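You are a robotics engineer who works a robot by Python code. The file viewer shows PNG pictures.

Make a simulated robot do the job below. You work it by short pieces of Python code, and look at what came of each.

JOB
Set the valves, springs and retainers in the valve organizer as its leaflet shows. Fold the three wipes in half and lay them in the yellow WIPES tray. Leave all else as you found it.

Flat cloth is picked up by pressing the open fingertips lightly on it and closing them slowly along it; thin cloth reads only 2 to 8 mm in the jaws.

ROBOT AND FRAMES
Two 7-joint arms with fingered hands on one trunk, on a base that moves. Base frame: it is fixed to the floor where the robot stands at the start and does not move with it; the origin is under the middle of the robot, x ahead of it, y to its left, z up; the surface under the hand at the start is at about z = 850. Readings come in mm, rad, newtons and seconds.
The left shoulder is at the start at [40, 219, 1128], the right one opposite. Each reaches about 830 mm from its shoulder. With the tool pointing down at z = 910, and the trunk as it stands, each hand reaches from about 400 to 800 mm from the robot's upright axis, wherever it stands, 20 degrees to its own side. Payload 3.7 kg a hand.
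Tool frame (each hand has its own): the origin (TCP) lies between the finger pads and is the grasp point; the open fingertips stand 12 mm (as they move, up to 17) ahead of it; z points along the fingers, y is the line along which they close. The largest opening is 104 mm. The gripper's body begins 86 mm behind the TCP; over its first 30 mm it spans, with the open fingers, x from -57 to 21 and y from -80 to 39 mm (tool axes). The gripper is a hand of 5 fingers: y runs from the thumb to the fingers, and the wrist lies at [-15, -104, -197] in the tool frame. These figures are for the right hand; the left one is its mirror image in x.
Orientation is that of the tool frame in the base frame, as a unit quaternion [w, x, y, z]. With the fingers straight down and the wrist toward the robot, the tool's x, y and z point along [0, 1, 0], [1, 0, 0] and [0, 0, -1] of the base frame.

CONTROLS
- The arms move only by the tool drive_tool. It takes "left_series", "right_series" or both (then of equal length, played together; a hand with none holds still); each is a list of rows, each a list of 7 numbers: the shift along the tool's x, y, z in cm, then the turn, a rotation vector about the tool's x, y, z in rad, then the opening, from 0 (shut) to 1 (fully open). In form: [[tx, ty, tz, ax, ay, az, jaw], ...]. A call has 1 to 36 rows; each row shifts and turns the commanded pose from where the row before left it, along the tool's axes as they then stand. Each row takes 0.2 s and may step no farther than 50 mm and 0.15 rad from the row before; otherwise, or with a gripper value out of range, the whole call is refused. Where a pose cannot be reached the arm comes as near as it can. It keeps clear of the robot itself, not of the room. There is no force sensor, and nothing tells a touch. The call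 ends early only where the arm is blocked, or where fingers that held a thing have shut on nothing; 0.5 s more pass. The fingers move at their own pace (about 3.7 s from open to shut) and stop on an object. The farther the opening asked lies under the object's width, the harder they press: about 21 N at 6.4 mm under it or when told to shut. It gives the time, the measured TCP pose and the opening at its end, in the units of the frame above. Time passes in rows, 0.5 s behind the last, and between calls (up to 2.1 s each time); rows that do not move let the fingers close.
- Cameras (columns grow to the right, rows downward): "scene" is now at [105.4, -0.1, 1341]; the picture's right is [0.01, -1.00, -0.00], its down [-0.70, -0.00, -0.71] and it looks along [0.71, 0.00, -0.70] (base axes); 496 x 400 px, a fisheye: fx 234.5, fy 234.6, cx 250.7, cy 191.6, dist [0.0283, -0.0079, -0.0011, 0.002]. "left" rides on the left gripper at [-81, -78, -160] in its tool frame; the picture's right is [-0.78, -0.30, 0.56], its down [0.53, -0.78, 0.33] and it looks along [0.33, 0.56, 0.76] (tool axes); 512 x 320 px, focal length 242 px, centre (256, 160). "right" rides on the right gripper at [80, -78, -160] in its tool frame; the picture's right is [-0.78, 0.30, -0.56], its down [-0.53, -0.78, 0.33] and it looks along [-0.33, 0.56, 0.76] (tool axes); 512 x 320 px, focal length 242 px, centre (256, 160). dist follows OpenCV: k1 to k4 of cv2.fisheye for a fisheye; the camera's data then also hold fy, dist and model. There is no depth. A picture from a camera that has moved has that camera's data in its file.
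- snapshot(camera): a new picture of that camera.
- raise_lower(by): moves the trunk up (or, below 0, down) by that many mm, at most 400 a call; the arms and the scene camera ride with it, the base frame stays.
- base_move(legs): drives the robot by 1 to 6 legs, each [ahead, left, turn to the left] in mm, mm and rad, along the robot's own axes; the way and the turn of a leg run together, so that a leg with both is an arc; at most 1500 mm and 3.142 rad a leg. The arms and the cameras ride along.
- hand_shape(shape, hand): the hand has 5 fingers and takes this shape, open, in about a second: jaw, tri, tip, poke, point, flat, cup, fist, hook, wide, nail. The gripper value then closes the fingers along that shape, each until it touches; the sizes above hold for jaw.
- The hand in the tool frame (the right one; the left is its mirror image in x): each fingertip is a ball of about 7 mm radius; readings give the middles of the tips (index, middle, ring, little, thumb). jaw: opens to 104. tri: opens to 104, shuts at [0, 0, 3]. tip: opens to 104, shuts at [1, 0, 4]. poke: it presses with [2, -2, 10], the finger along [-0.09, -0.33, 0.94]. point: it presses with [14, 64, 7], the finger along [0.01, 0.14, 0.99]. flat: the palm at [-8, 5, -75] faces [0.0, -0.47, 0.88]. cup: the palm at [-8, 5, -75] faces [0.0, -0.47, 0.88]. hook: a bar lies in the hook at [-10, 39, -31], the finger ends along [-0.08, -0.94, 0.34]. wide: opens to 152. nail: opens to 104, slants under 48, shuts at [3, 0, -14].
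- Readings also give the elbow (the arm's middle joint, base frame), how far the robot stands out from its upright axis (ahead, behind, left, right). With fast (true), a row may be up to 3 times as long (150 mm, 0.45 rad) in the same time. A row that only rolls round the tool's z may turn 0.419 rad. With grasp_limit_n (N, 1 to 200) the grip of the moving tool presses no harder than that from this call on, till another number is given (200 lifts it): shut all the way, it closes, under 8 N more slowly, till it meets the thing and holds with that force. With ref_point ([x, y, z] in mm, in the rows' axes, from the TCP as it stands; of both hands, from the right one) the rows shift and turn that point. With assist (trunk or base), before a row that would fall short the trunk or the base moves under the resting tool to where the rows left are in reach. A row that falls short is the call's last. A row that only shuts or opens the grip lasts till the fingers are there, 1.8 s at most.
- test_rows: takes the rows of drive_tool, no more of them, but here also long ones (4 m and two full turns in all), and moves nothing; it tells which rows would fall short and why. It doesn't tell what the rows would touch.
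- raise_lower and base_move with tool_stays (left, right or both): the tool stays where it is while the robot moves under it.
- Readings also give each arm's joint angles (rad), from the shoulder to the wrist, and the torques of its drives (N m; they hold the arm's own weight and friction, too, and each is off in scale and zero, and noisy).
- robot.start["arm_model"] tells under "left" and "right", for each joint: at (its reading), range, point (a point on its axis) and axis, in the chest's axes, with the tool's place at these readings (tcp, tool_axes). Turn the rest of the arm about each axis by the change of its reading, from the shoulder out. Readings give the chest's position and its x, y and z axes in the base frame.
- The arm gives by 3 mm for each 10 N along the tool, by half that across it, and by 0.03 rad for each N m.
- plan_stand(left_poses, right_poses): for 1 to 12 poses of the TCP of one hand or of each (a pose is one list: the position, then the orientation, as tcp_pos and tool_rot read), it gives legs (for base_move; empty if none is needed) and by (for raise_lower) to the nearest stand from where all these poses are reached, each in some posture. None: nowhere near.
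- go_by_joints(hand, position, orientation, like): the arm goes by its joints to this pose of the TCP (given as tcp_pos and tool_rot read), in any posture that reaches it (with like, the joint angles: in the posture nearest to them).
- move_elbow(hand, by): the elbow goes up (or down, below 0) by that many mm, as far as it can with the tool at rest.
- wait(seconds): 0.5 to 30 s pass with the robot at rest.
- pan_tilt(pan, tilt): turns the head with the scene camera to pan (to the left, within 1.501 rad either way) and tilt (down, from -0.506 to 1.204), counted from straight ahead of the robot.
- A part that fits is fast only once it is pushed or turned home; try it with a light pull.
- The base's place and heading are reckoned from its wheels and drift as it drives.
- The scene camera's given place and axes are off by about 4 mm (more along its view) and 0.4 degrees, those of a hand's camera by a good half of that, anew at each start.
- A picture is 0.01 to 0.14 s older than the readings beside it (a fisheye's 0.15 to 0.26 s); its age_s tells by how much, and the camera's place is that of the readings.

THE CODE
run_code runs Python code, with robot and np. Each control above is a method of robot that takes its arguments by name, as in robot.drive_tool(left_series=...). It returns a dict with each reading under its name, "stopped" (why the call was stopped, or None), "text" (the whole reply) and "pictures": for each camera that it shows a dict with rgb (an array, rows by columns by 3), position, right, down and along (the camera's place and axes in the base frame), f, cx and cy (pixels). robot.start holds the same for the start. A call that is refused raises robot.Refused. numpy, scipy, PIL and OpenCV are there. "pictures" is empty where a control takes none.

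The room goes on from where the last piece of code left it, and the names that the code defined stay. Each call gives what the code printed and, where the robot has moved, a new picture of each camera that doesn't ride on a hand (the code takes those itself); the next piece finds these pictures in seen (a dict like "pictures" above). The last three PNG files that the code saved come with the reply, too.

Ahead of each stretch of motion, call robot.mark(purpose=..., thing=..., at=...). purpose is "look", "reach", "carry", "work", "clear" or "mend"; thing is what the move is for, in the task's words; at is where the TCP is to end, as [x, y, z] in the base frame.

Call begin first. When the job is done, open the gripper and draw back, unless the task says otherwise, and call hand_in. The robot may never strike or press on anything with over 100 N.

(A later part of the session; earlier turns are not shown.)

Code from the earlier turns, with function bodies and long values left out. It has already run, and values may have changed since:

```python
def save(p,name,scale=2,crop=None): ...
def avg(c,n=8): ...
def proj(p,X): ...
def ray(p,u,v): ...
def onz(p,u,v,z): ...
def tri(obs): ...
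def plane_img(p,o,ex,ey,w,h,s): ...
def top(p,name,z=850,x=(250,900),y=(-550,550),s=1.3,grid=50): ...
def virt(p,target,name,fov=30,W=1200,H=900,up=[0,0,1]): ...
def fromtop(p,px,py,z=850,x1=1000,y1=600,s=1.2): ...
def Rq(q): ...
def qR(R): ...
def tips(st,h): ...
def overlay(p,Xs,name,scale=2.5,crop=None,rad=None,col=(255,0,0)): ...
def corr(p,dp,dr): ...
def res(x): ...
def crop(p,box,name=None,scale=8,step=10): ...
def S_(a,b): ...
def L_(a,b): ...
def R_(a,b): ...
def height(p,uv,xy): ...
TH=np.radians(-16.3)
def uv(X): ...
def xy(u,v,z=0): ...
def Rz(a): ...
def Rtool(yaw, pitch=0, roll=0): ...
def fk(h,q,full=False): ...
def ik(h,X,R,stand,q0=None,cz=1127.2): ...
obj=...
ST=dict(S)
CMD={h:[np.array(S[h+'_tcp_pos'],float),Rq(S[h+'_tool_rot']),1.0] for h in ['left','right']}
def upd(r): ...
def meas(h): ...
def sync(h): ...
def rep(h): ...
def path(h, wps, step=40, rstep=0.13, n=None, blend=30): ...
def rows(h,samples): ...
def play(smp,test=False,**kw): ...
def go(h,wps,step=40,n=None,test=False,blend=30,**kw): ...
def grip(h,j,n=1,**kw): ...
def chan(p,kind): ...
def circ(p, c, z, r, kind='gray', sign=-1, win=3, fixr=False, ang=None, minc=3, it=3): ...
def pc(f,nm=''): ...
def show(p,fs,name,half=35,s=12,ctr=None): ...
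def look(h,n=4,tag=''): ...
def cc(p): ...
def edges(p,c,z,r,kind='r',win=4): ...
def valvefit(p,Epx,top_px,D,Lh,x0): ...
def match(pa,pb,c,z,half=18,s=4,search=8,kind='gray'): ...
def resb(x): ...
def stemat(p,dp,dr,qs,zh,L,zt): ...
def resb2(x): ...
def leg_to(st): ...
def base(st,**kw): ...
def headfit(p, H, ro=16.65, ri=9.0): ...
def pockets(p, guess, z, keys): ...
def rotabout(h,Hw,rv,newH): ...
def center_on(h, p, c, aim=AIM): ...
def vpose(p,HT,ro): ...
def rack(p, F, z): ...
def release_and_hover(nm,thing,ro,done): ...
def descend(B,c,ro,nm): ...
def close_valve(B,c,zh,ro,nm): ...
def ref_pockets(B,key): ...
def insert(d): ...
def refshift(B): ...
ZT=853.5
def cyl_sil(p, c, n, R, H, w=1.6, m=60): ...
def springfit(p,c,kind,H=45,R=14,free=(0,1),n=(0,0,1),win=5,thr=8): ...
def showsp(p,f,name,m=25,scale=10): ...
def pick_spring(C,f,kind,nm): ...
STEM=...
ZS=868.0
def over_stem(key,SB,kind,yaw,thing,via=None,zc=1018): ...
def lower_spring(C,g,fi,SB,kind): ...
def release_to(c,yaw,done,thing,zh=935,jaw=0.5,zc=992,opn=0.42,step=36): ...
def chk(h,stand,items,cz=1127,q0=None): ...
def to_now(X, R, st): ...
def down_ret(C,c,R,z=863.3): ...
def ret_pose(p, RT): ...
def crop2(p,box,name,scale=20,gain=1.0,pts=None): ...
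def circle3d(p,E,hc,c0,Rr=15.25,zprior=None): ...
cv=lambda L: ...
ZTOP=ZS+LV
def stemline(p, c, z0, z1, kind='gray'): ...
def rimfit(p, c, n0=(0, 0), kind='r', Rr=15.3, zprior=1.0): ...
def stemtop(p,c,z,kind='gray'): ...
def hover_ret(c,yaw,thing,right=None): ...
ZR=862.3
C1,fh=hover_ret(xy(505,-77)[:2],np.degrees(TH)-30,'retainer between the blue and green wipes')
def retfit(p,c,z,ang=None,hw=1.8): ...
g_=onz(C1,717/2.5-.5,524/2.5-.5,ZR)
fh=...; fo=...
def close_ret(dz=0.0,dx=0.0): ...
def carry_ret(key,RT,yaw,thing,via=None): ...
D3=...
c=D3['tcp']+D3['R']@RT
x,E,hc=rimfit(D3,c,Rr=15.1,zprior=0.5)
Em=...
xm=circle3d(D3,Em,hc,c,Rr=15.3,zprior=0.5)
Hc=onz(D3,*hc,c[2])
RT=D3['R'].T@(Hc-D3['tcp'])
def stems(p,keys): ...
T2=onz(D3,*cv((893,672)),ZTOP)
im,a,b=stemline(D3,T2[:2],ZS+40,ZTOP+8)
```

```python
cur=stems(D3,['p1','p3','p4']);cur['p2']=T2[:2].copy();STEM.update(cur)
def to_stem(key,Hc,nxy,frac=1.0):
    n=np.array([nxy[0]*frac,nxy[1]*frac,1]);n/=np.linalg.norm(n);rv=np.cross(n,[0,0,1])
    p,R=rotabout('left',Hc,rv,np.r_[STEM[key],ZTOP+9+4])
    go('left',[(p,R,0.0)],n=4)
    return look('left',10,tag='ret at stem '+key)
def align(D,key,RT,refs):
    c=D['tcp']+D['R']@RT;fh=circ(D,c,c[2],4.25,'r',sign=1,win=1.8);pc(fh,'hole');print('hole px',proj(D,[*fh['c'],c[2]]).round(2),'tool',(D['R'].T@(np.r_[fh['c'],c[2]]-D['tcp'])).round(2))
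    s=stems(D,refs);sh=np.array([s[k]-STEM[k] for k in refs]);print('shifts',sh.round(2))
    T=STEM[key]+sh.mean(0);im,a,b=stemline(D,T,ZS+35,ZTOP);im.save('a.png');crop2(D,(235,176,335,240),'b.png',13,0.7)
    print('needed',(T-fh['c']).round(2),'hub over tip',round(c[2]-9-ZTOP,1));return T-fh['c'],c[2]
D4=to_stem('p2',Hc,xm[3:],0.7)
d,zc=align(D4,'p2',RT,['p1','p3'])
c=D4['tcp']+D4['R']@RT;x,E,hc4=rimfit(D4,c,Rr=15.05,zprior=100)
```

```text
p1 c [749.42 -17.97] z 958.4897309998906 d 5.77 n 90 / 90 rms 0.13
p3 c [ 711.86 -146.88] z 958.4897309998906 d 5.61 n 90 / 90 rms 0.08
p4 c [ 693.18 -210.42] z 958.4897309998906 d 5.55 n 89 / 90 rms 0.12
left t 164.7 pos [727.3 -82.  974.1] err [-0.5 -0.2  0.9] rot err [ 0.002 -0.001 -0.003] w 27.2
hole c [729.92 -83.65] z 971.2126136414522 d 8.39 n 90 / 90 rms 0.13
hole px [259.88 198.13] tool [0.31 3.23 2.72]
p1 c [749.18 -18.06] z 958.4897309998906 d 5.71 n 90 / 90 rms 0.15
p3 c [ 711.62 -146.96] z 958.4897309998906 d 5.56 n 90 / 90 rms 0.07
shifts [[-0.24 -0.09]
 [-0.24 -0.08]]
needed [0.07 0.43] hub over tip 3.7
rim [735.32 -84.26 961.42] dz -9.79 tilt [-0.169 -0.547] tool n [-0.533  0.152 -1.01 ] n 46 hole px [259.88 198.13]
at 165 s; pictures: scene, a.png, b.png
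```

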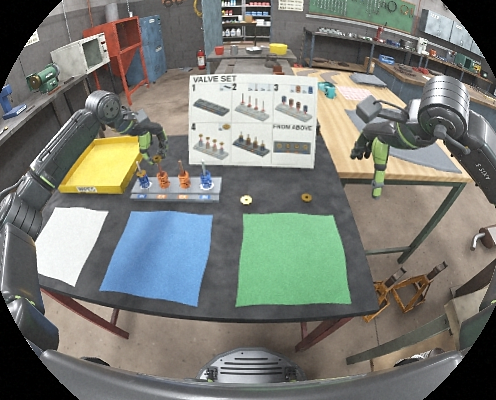

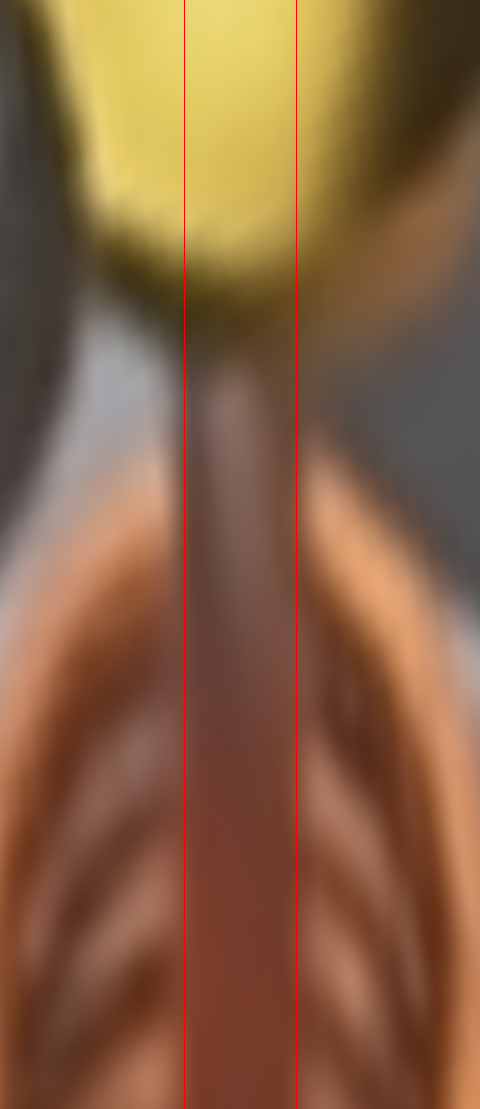

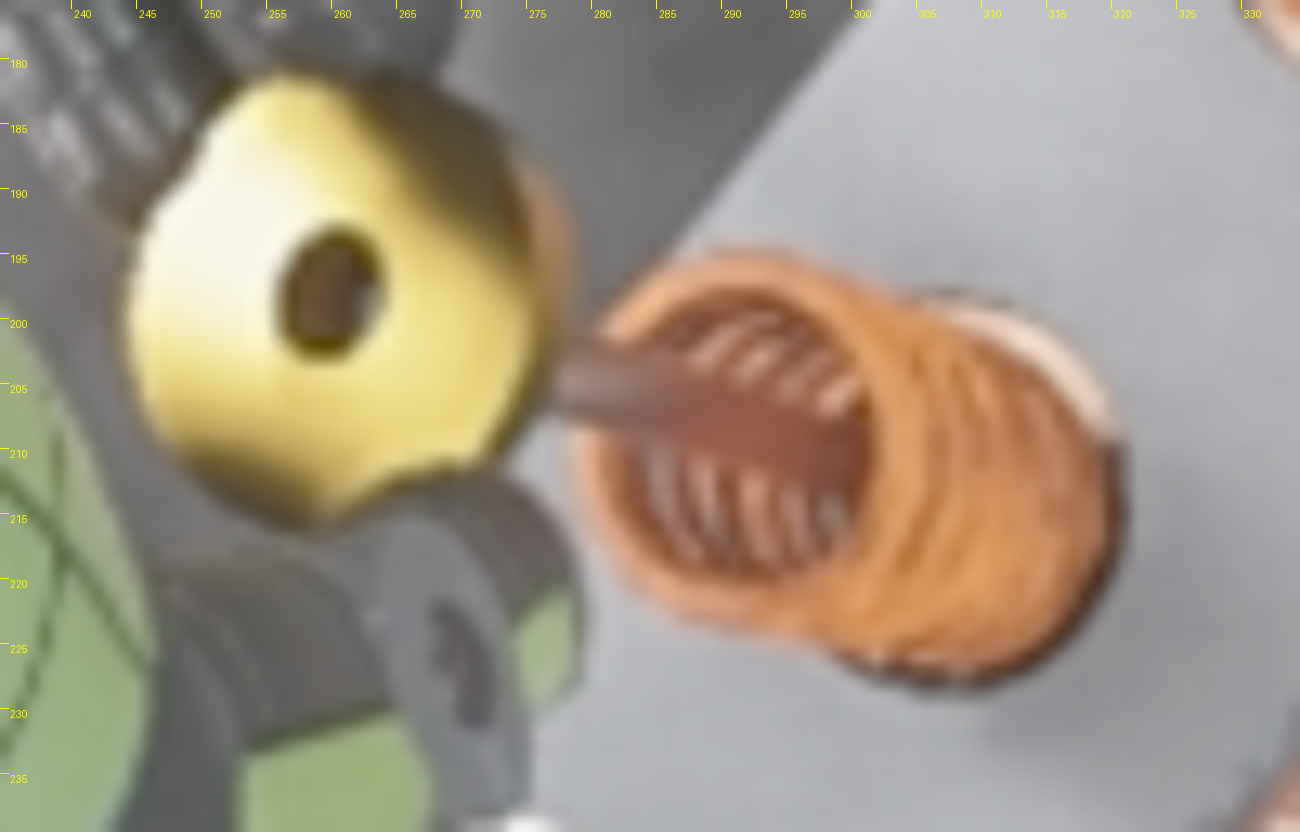

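```python
def thread(d,key,RT,refs,depth=8):
    p=CMD['left'][0]+np.r_[d,0];R=CMD['left'][1]
    play({'left':[(p-[0,0,a*depth/8],R,0.0) for a in (1.5,3.5,5.5,8)]})
    D=look('left',8,tag='ret threading');d,zc=align(D,key,RT,refs);return D,d,zc
D5,d,zc=thread(d+[0.2,0],'p2',RT,['p1','p3'],9)
```

```text
left t 165.8 pos [727.4 -81.3 965.9] err [-0.7  0.1  1.7] rot err [ 0.004 -0.002 -0.003] w 27.2
hole c [729.72 -83.11] z 963.0100198880393 d 8.72 n 83 / 90 rms 0.13
hole px [260.36 197.96] tool [0.   3.1  2.73]
p1 c [749.62 -17.71] z 958.4897309998906 d 5.7 n 90 / 90 rms 0.13
p3 c [ 712.16 -146.69] z 958.4897309998906 d 5.54 n 90 / 90 rms 0.07
shifts [[0.2  0.26]
 [0.3  0.2 ]]
needed [0.75 0.19] hub over tip -4.5
at 166 s; pictures: scene, a.png, b.png
```

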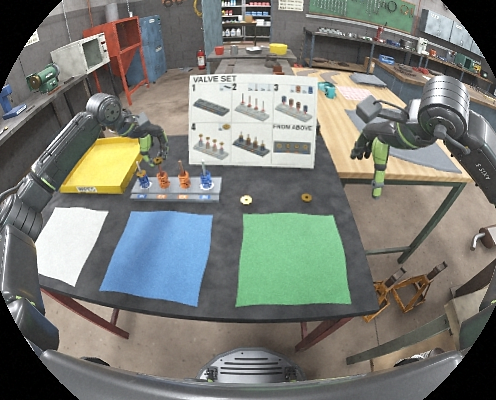

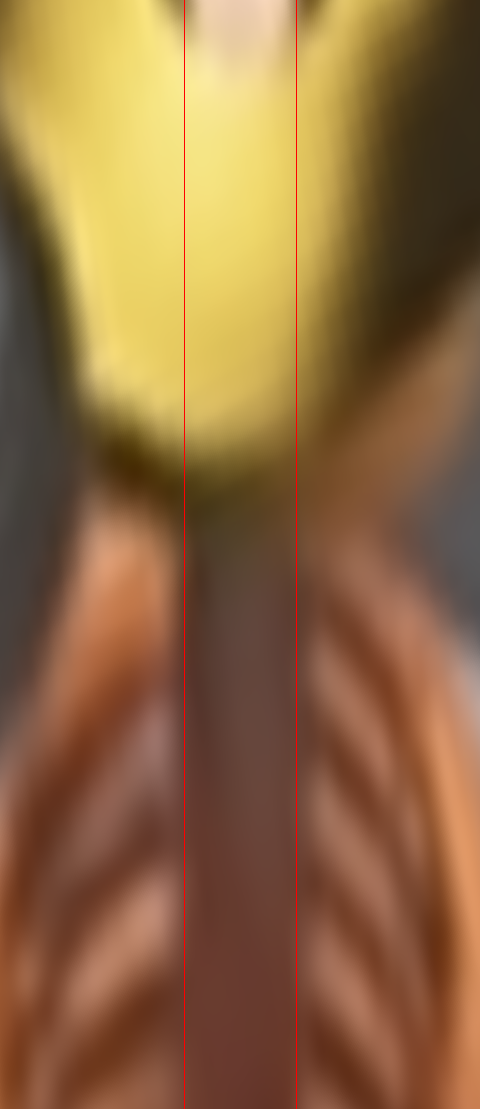

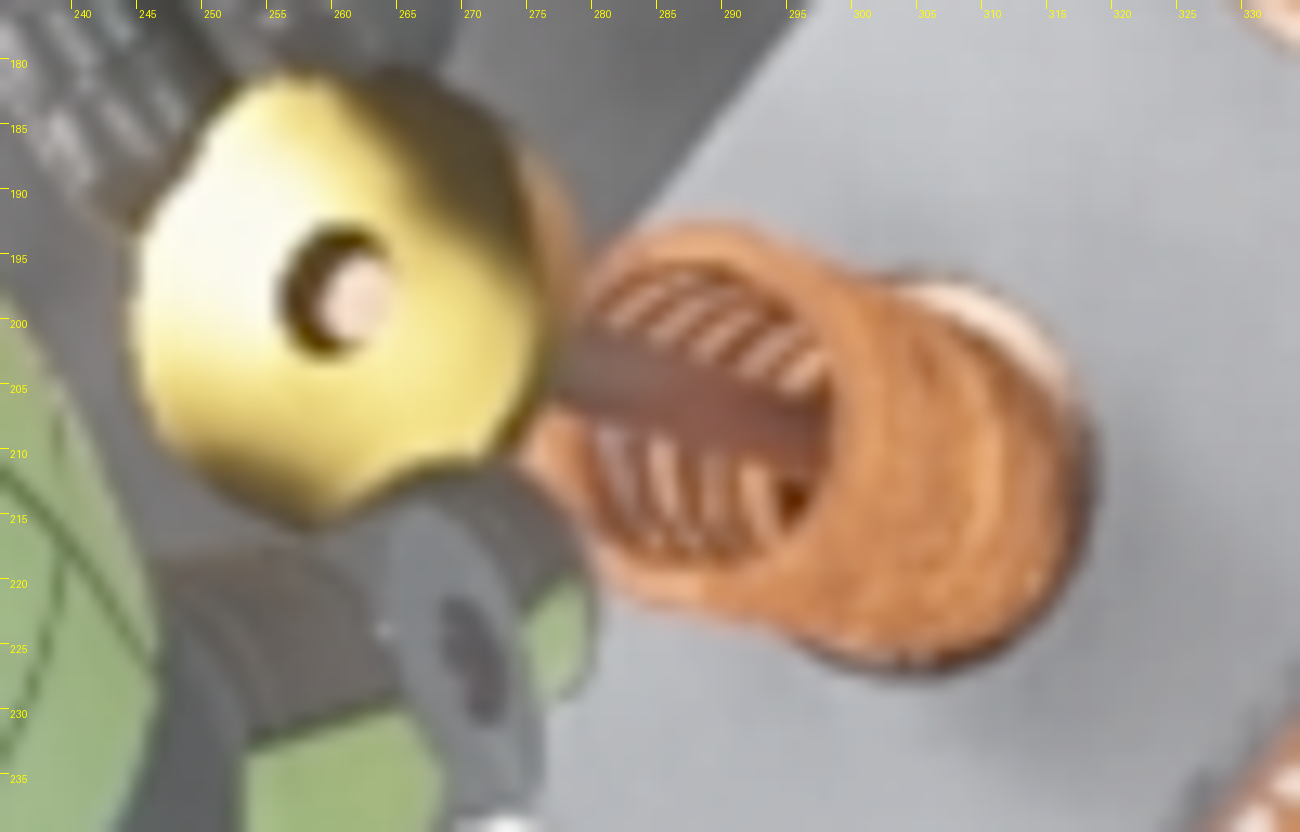

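```python
def seat(key,D,d,zc,RT,kind,Dref):
    g=springfit(Dref,[*STEM[key],ZS],kind,R=15,H=44.5);off=g['x'][:2]-STEM[key];print('spring off stem',off.round(2),g['n'],g['N'])
    off=off*0.5;off*=min(1,0.8/max(np.linalg.norm(off),1e-6))
    p=CMD['left'][0]+np.r_[d*0.7,0];R=CMD['left'][1];dz=zc-916.8
    play({'left':[(p+np.r_[off*a,-dz*a],R,0.0) for a in (.07,.22,.42,.62,.79,.89,.95,1.0)]})
    D=look('left',6,tag='ret seated '+key);c=D['tcp']+D['R']@RT;print('flange z by tool',c[2].round(1));crop2(D,(215,165,335,245),'b.png',11,0.7);return D
D7=seat('p2',D5,d,zc,RT,'rb',D3)
```

```text
spring off stem [-1.24  0.63] 95 111
left t 167.7 pos [727.2 -81.3 920.9] err [-0.8 -0.4  2.9] rot err [ 0.002 -0.003 -0.003] w 27.6
flange z by tool 918.0
at 168 s; pictures: scene, b.png
```

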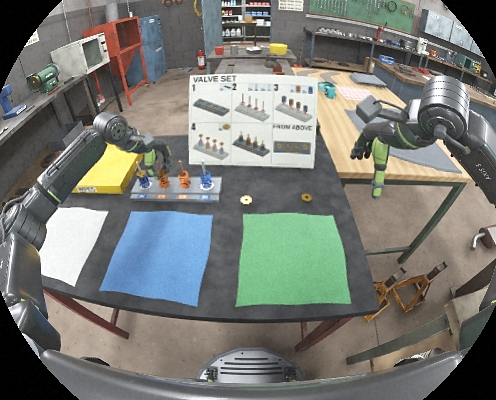

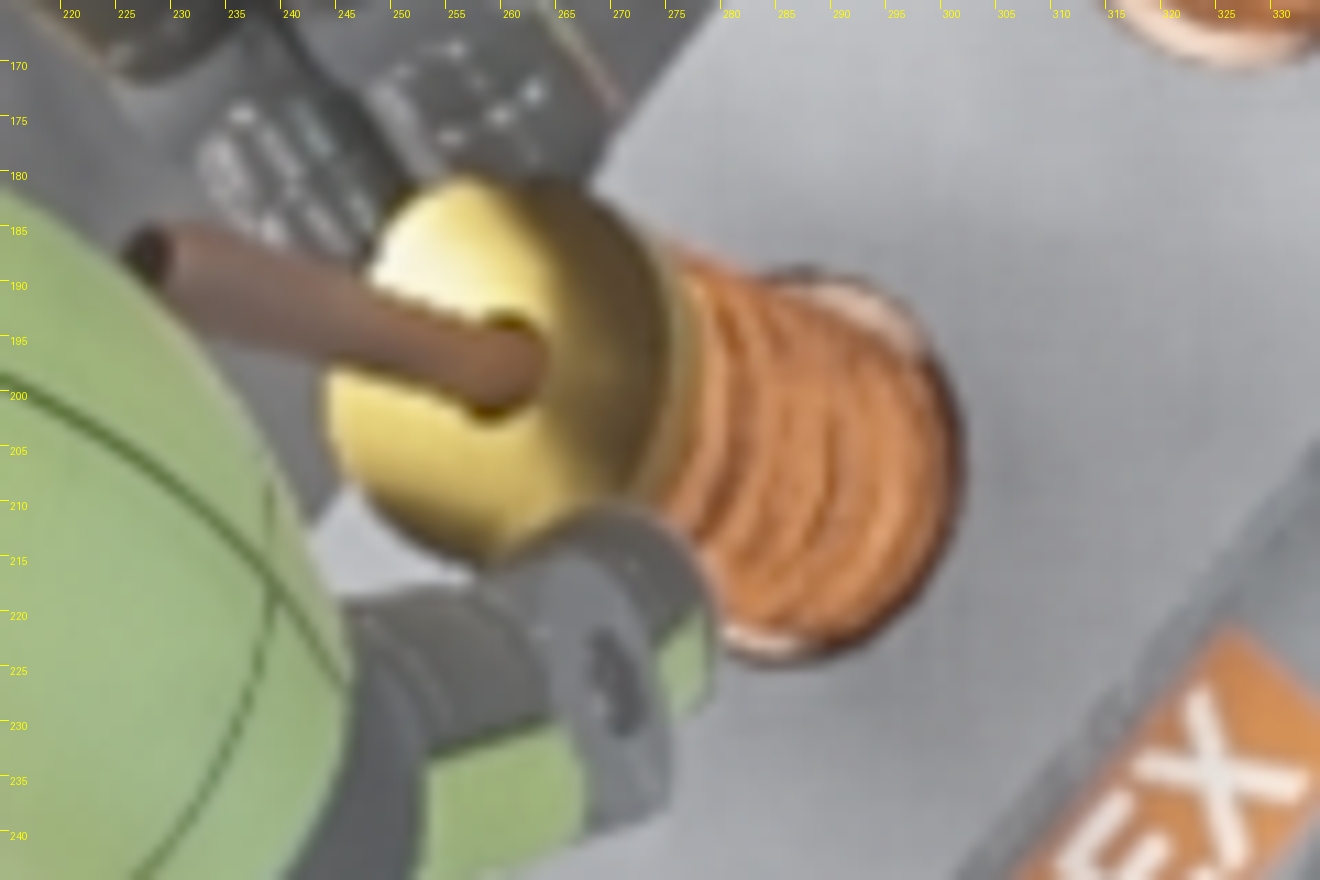

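```python
def release_ret_to(c,yaw,done,thing,right=None):
    p=CMD['left'][0];R=CMD['left'][1]
    robot.mark(purpose='clear',thing=done,at=[float(p[0]),float(p[1]),990])
    grip('left',0.42)
    robot.mark(purpose='reach',thing=thing,at=[float(c[0]),float(c[1]),865])
    smp={'left':path('left',[([p[0],p[1],1000],R,0.42),([c[0],c[1],992],Rtool(yaw),0.45),([c[0],c[1],912],Rtool(yaw),0.45)],step=30,blend=26)}
    if right is not None: smp['right']=path('right',right,n=max(6,len(smp['left'])//2))
    play(smp)
    C=look('left',tag='hover '+thing);save(C,'a.png',2.5)
    fo,fh=retfit(C,np.r_[c,ZR],ZR);pc(fo,'out');pc(fh,'hole');return C,fo,fh
C1,fo,fh=release_ret_to(xy(674,-124.4)[:2],np.degrees(TH)-35,'retainer on the left EX valve','retainer beside the organizer')
s_=avg('scene',10);crop(s_,(125,150,225,200),'c.png',14)
```

```text
left t 169.2 pos [727.4 -81.2 919.5] err [-0.6 -0.3  1.5] rot err [ 0.004 -0.002 -0.003] w 43.6
left t 173.3 pos [ 611.3 -308.   912.8] err [-0.7  0.6  0.8] rot err [0.006 0.002 0.002] w 44.2
out c [ 611.43 -308.19] z 862.3 d 30.99 n 88 / 90 rms 0.11
hole c [ 611.31 -308.29] z 862.3 d 8.22 n 90 / 90 rms 0.08
at 173 s; pictures: scene, a.png, c.png
```

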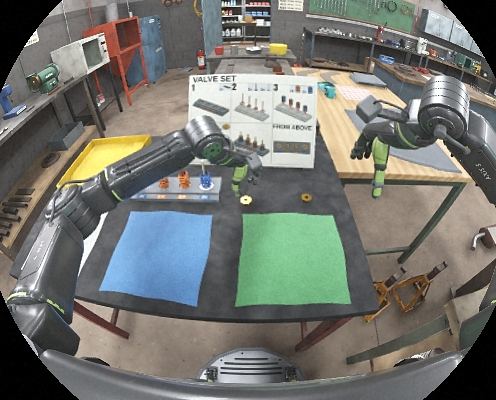

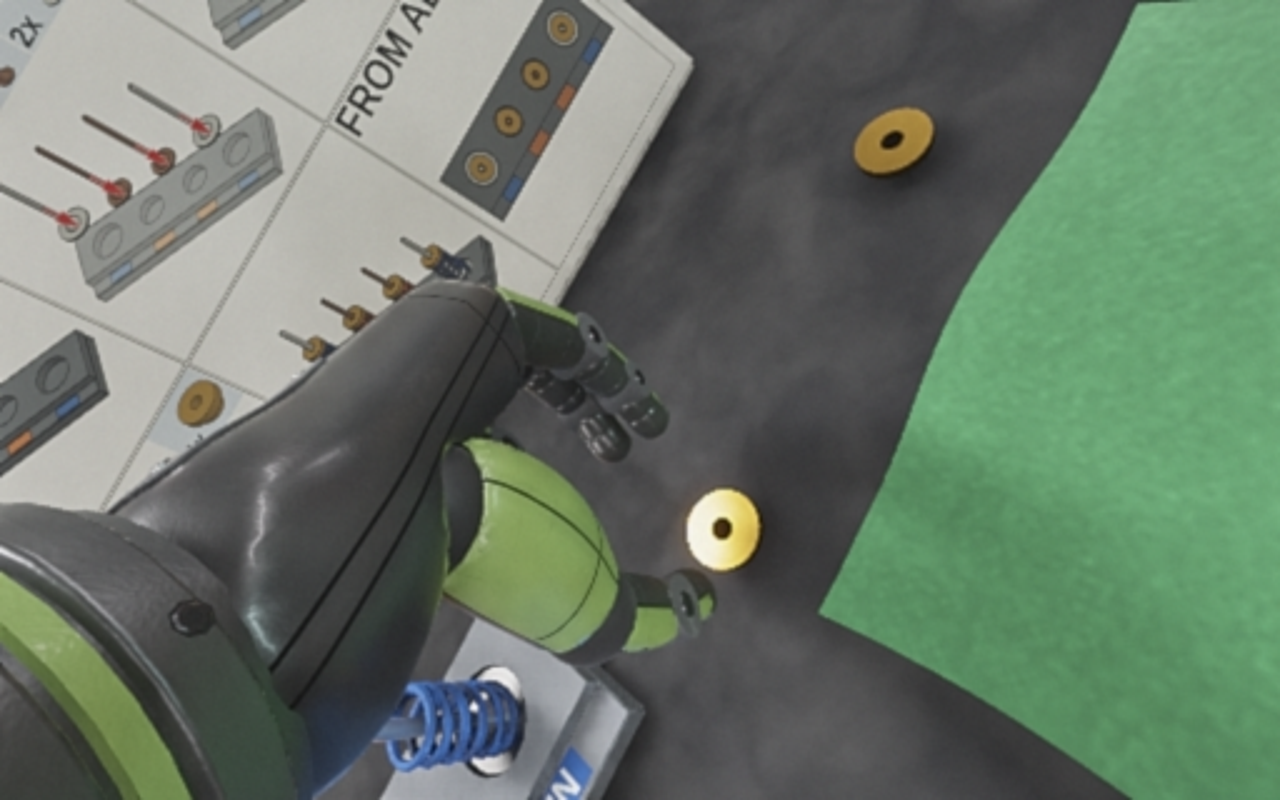

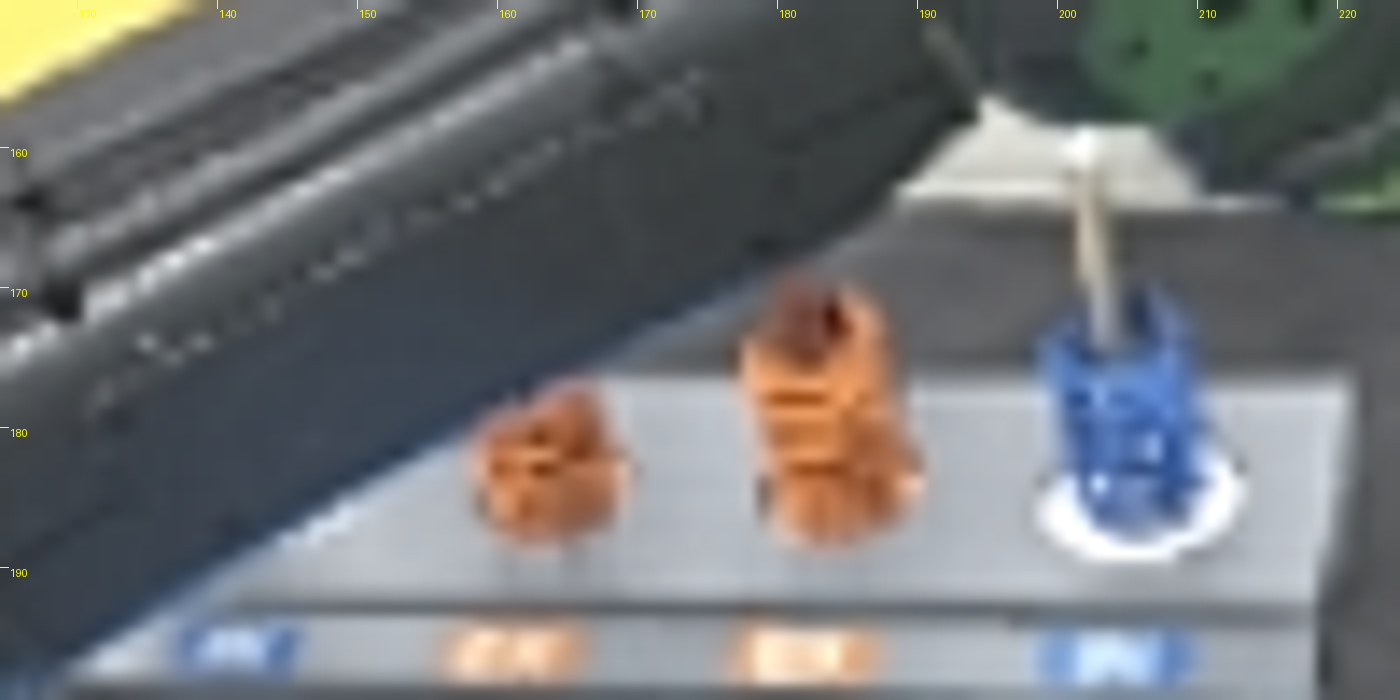

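```python
g_=onz(C1,892/2.5-.5,140/2.5-.5,ZR);f3_=circ(C1,g_,ZR,15.1,'r');pc(f3_,'R3');obj['R3']=f3_['c']
D1,fo,fh=down_ret(C1,fh['c'],CMD['left'][1],z=862.6)
e=meas('left')[0]-CMD['left'][0];t=D1['R'].T@(np.r_[fh['c'],ZR]-D1['tcp'])
if np.linalg.norm(t[:2]-[0,1])<2.5 and e[2]<3.5:
    D2=close_ret(0.4 if e[2]>2 else -0.3)
    if 21<ST['left_width']<31:
        p=CMD['left'][0]
        D3=carry_ret('p3',np.array([0.5,1,2.5]),-40,'retainer onto the right EX valve',via=[p[0]+3,p[1]+8,1000])
        crop2(D3,(238,176,308,230),'b.png',20,0.6);print(ST['left_fingertips'])
```

```text
R3 c [ 574.41 -476.82] z 862.3 d 30.56 n 89 / 90 rms 0.17
left t 174.7 pos [ 610.9 -308.   865.6] err [-0.5  0.1  3. ] rot err [ 0.004 -0.001  0.002] w 43.2
out c [ 611.53 -308.24] z 862.3 d 30.79 n 64 / 90 rms 0.13
hole c [ 611.29 -308.17] z 862.3 d 9.11 n 90 / 90 rms 0.09
in tool [0.19 0.39 3.3 ] [[-9.2, 29.1, 4.5], [9.1, 29.8, 4.1], [25.2, -6.7, -54.6], [36.4, -8.2, -62.3], [-0.1, -29.7, 4.6]] [12.6, 0.31, 5.51, 1.24, -0.07, 0.33, -0.03]
parallax (array([ 611.3614, -308.2383,  862.1972]), [0.1, 0.1])
left t 176.4 pos [ 611.7 -308.3  865.3] err [ 0.3 -0.2  2.3] rot err [ 0.001 -0.002  0.002] w 28.4
[[-9.5, 21.8, 3.7], [8.6, 20.0, 3.2], [25.3, -5.7, -64.0], [37.4, -6.3, -70.7], [0.5, -17.8, 2.2]]
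left t 180.4 pos [ 709.6 -146.9 1000.1] err [-1.2 -0.3  2.1] rot err [ 0.006  0.005 -0.002] w 25.6
[[-9.9, 20.9, 3.4], [8.8, 19.4, 4.4], [25.1, -4.0, -65.4], [37.4, -6.3, -70.7], [0.5, -17.8, 2.2]]
at 180 s; pictures: scene, c.png, a.png, b.png
```

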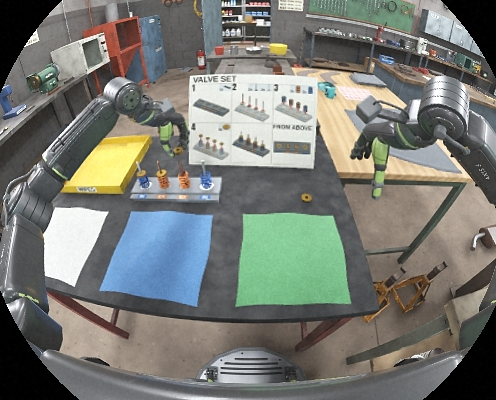

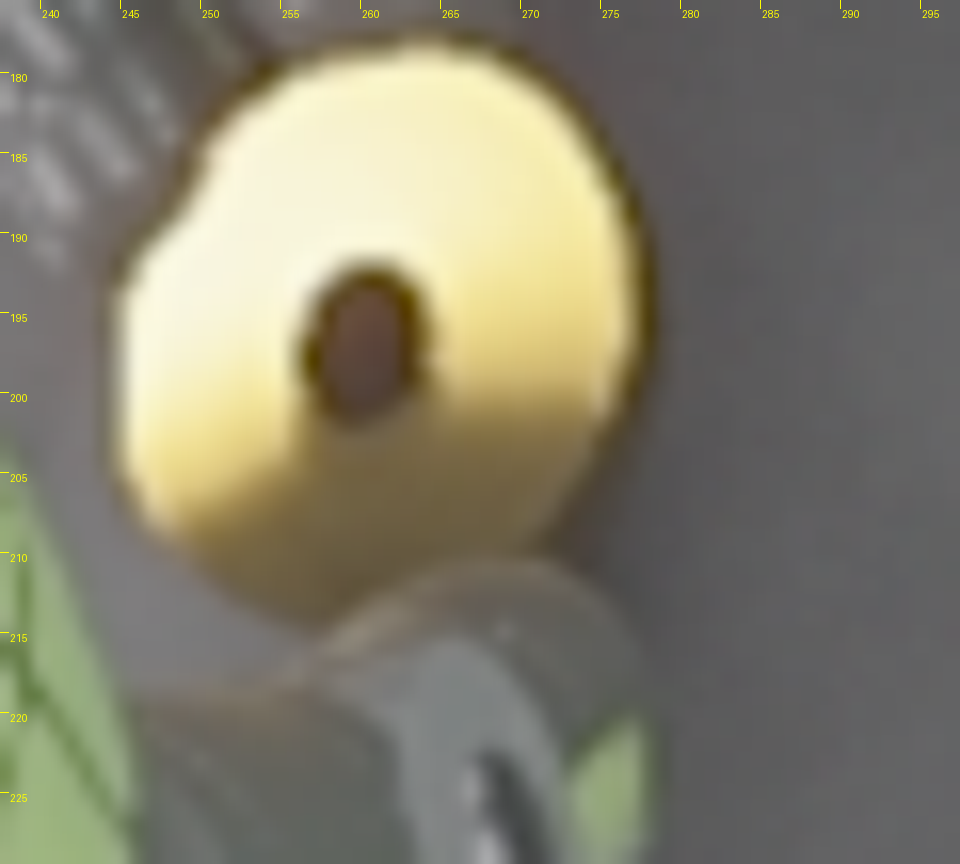

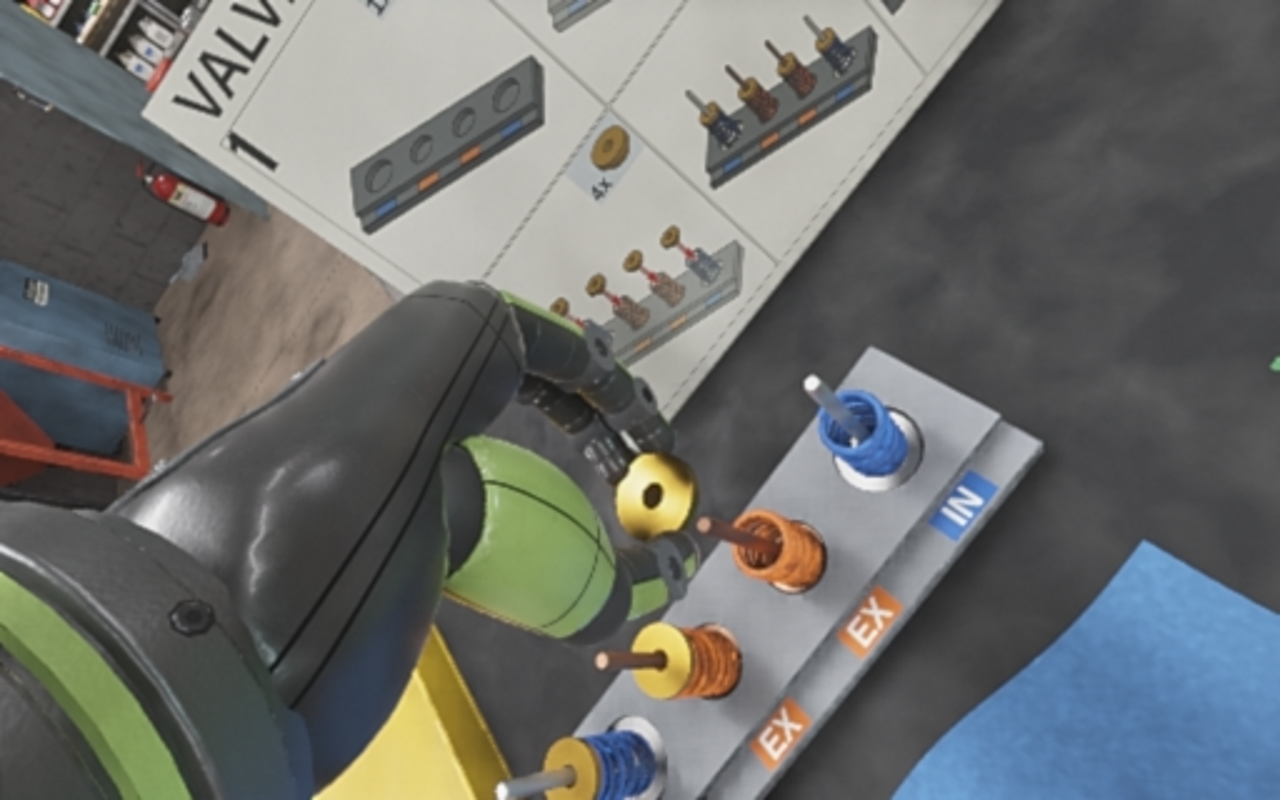

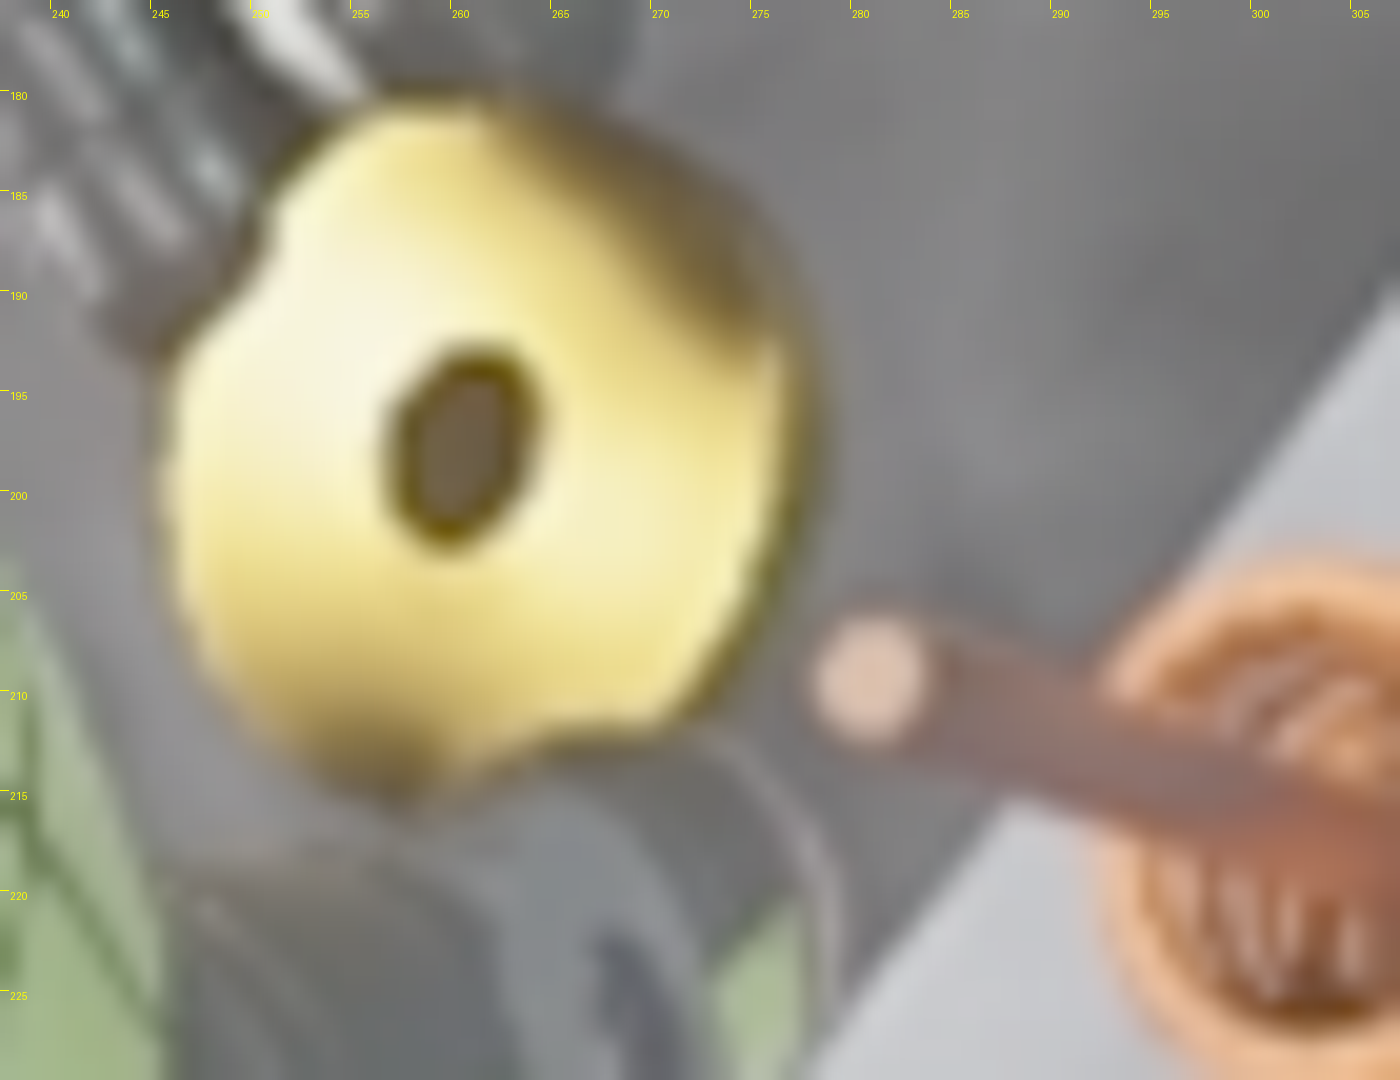

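```python
RT=np.array([0,3,3.2]);c=D3['tcp']+D3['R']@RT
x,E,hc=rimfit(D3,c,Rr=15.1,zprior=0.5)
Em=cv([(390,103),(320,140),(272,190),(172,380),(160,490),(175,610),(235,720),(320,790),(400,812),(690,700),(745,600),(778,490),(785,390),(770,290),(725,195),(650,135),(570,100)])
xm=circle3d(D3,Em,hc,c,Rr=15.3);xm=circle3d(D3,Em,hc,c,Rr=15.3,zprior=0.5)
Hc=onz(D3,*hc,c[2]);RT=D3['R'].T@(Hc-D3['tcp']);print('RT',RT)
cur=stems(D3,['p2','p3','p4']);print({k:(cur[k]-STEM[k]).round(2) for k in cur});STEM.update(cur)
ff=circ(D3,STEM['p2'],918,15.1,'r');pc(ff,'flange 2');print('flange 2 z',height(D3,proj(D3,[*ff['c'],918]),STEM['p2']))
nn=(xm[3:]+x[3:])/2
if np.linalg.norm(nn)<0.15:
    D4=to_stem('p3',Hc,nn,0.8);d,zc=align(D4,'p3',RT,['p2','p4'])
```

```text
rim [ 712.42 -149.24  996.82] dz -0.05 tilt [0.012 0.027] tool n [ 0.029 -0.016 -1.   ] n 45 hole px [260.6  197.78]
centre [ 713.48 -149.15  995.52] tool [0.77 4.45 4.55] n [-0.047  0.043] n tool [ 0.004 -0.072 -0.999] sd [1.095 0.126 1.557 0.021 0.022] cost 3.2
centre [ 712.61 -149.21  996.75] tool [0.17 3.82 3.32] n [-0.033  0.047] n tool [ 0.017 -0.064 -0.999] sd [0.363 0.108 0.499 0.012 0.02 ] cost 3.5
RT [0.0525 3.6578 3.1948]
p2 c [730.72 -81.81] z 958.4897309998906 d 5.51 n 90 / 90 rms 0.05
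p3 c [ 712.57 -145.81] z 958.4897309998906 d 5.38 n 90 / 90 rms 0.06
p4 c [ 693.83 -209.57] z 958.4897309998906 d 5.76 n 90 / 90 rms 0.13
{'p2': array([0.5 , 1.33]), 'p3': array([0.71, 1.07]), 'p4': array([0.66, 0.85])}
flange 2 c [730.11 -82.53] z 918 d 30.67 n 75 / 90 rms 0.12
flange 2 z (np.float64(916.5), np.float64(0.33424540817710324))
left t 181.5 pos [ 709.7 -143.   974.4] err [-1.2  0.3  1.7] rot err [ 0.005 -0.001 -0.001] w 25.6
hole c [ 712.19 -145.54] z 971.1079234177466 d 8.07 n 87 / 90 rms 0.19
hole px [260.59 197.74] tool [-0.41  3.63  3.19]
p2 c [730.11 -81.44] z 958.4897309998906 d 5.35 n 72 / 90 rms 0.19
p4 c [ 693.06 -209.24] z 958.4897309998906 d 5.85 n 90 / 90 rms 0.1
shifts [[-0.61  0.38]
 [-0.77  0.33]]
needed [-0.32  0.08] hub over tip 3.6
at 182 s; pictures: scene, a.png, b.png
```

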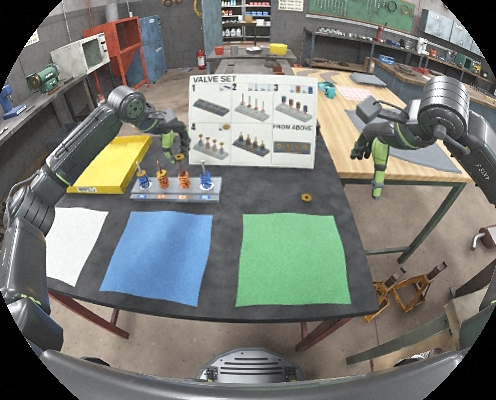

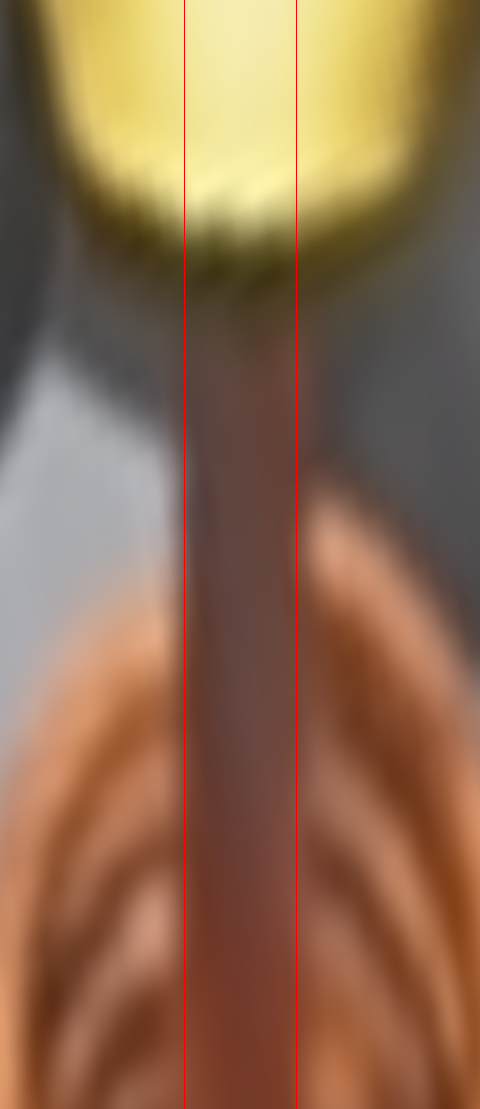

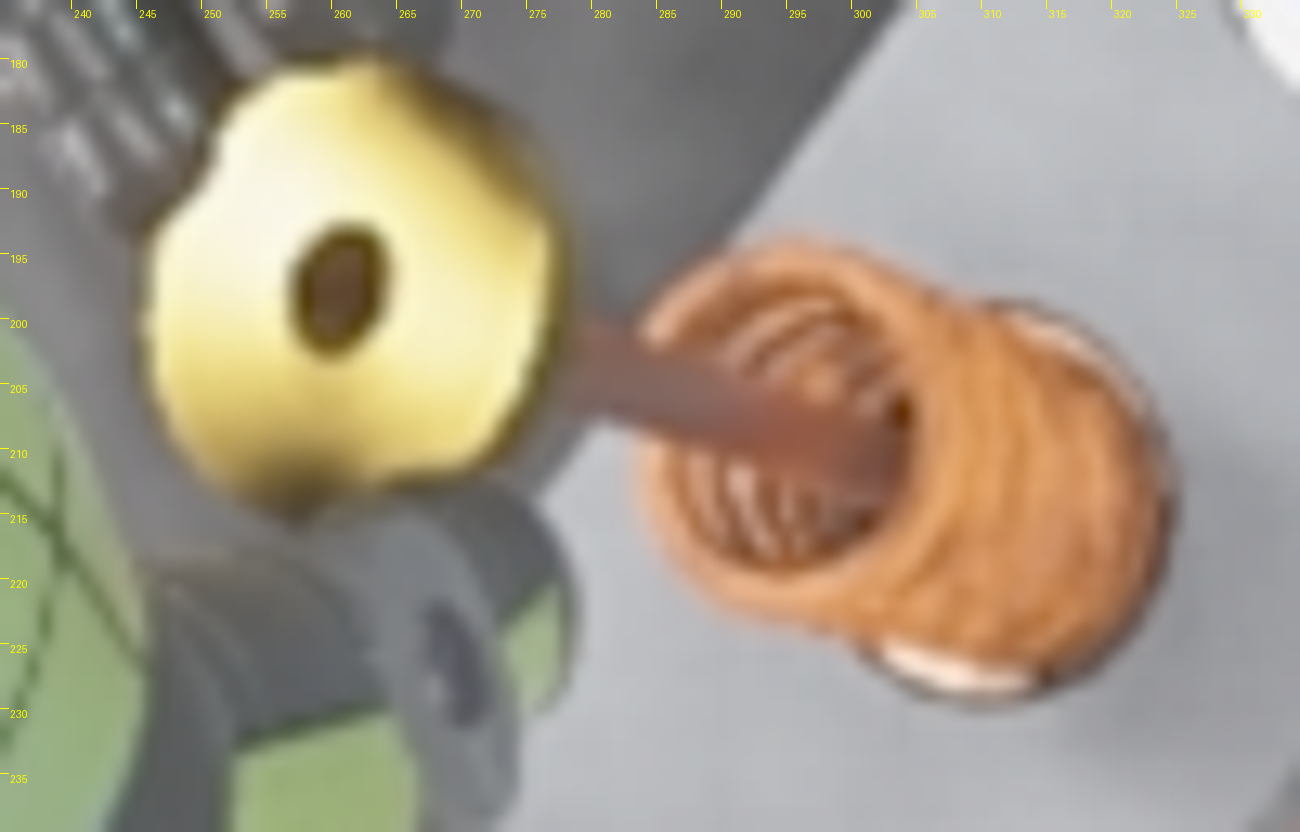

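```python
D5,d,zc=thread(d+[0.3,0],'p3',RT,['p2','p4'],9)
```

```text
left t 182.6 pos [ 710.1 -143.8  965.4] err [-0.8 -0.6  1.7] rot err [ 0.006  0.001 -0.001] w 25.6
hole c [ 712.39 -145.93] z 962.098331926637 d 8.53 n 90 / 90 rms 0.11
hole px [260.92 197.89] tool [-0.23  3.22  3.2 ]
p2 c [730.57 -81.82] z 958.4897309998906 d 5.5 n 90 / 90 rms 0.11
p4 c [ 693.56 -209.43] z 958.4897309998906 d 5.85 n 90 / 90 rms 0.1
shifts [[-0.15 -0.  ]
 [-0.27  0.14]]
needed [-0.03  0.18] hub over tip -5.4
at 183 s; pictures: scene, a.png, b.png
```

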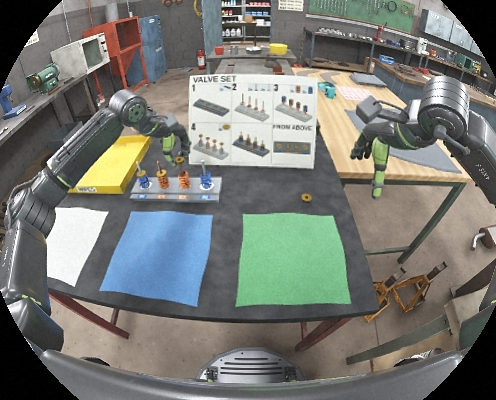

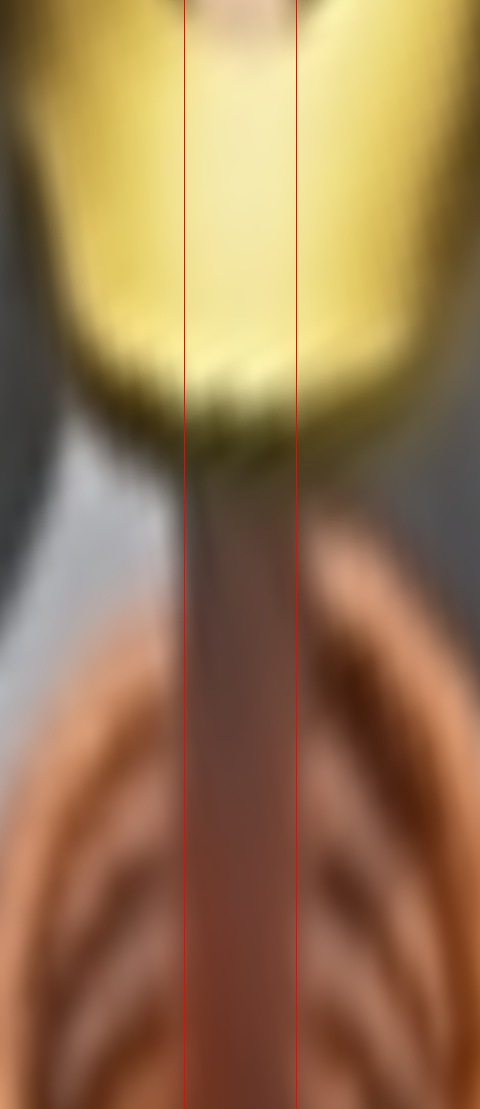

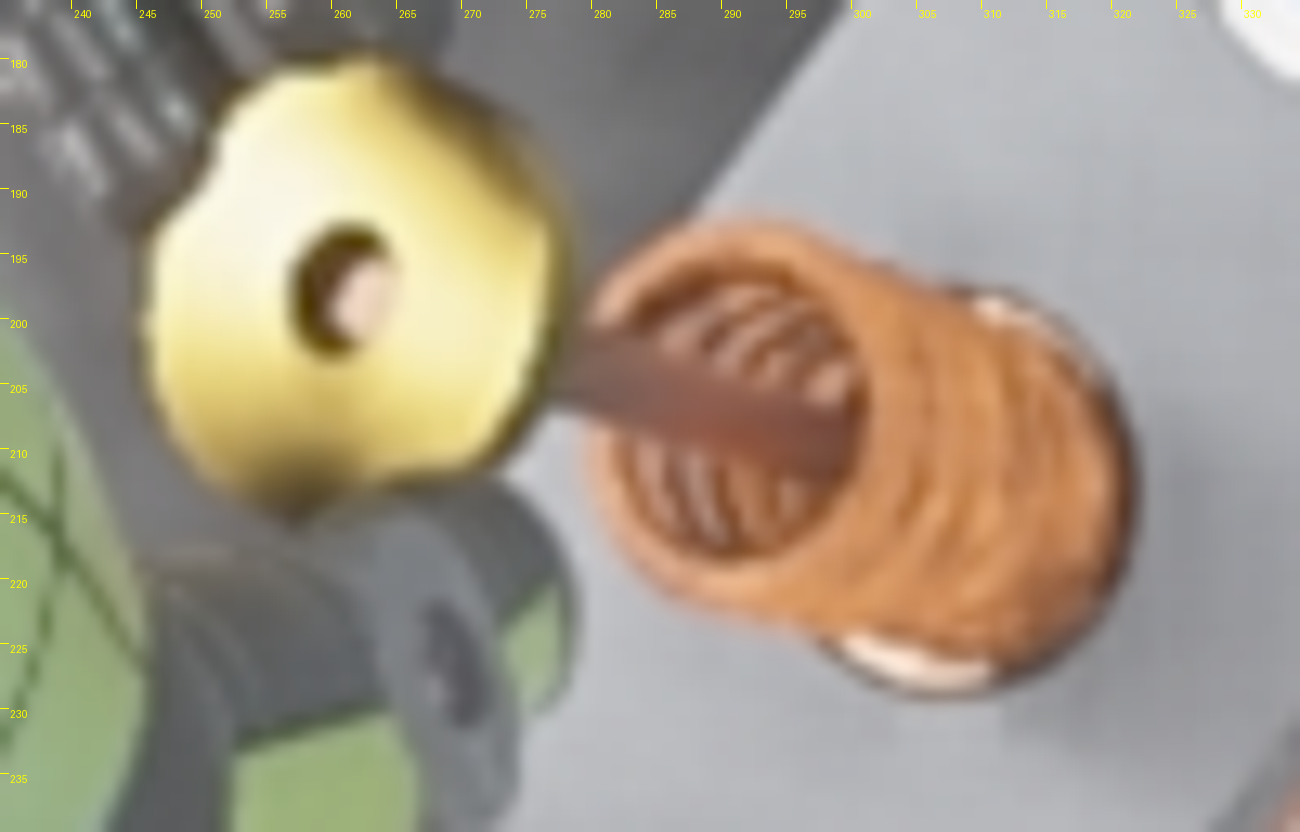

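```python
D7=seat('p3',D5,d,zc,RT,'rb',D3)
e=meas('left')[0]-CMD['left'][0]
park=[(xy(490,-530,1065),Rtool(np.degrees(TH)),0.7)]
go('right',park,test=True)
if e[2]<4:
    C1,fo,fh=release_ret_to(obj['R3'],np.degrees(TH)-38,'retainer on the right EX valve','retainer at the far right',right=park)
    print(uv(np.array(ST['right_elbow'])),ST['right_elbow'][2])
```

```text
spring off stem [-1.75 -0.88] 101 111
left t 184.5 pos [ 709.2 -144.   920.8] err [-1.  -0.6  2.4] rot err [ 0.005 -0.001 -0.001] w 26.0
flange z by tool 917.5
every row is in reach
right fingertips at the last pose, as now bent (base frame): [[378.0, -658.0, 1062.0], [374.0, -675.0, 1061.0], [370.0, -691.0, 1065.0], [363.0, -705.0, 1084.0], [264.0, -631.0, 1063.0]]
left t 186.0 pos [ 709.3 -143.7  920.3] err [-0.9 -0.3  1.9] rot err [ 0.005 -0.001 -0.001] w 43.8
left t 190.9 pos [ 574.1 -476.6  912.8] err [-0.3  0.2  0.8] rot err [ 0.003 -0.003  0.003] w 46.8
right t 190.9 pos [ 321.1 -648.  1064.2] err [-0.5 -1.8 -0.8] rot err [0.    0.003 0.001] w 72.4
out c [ 574.4  -476.33] z 862.3 d 31.04 n 89 / 90 rms 0.15
hole c [ 574.21 -476.46] z 862.3 d 8.19 n 90 / 90 rms 0.09
[ 155.5655 -681.6361] 1141.1
at 191 s; pictures: scene, b.png, a.png
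```

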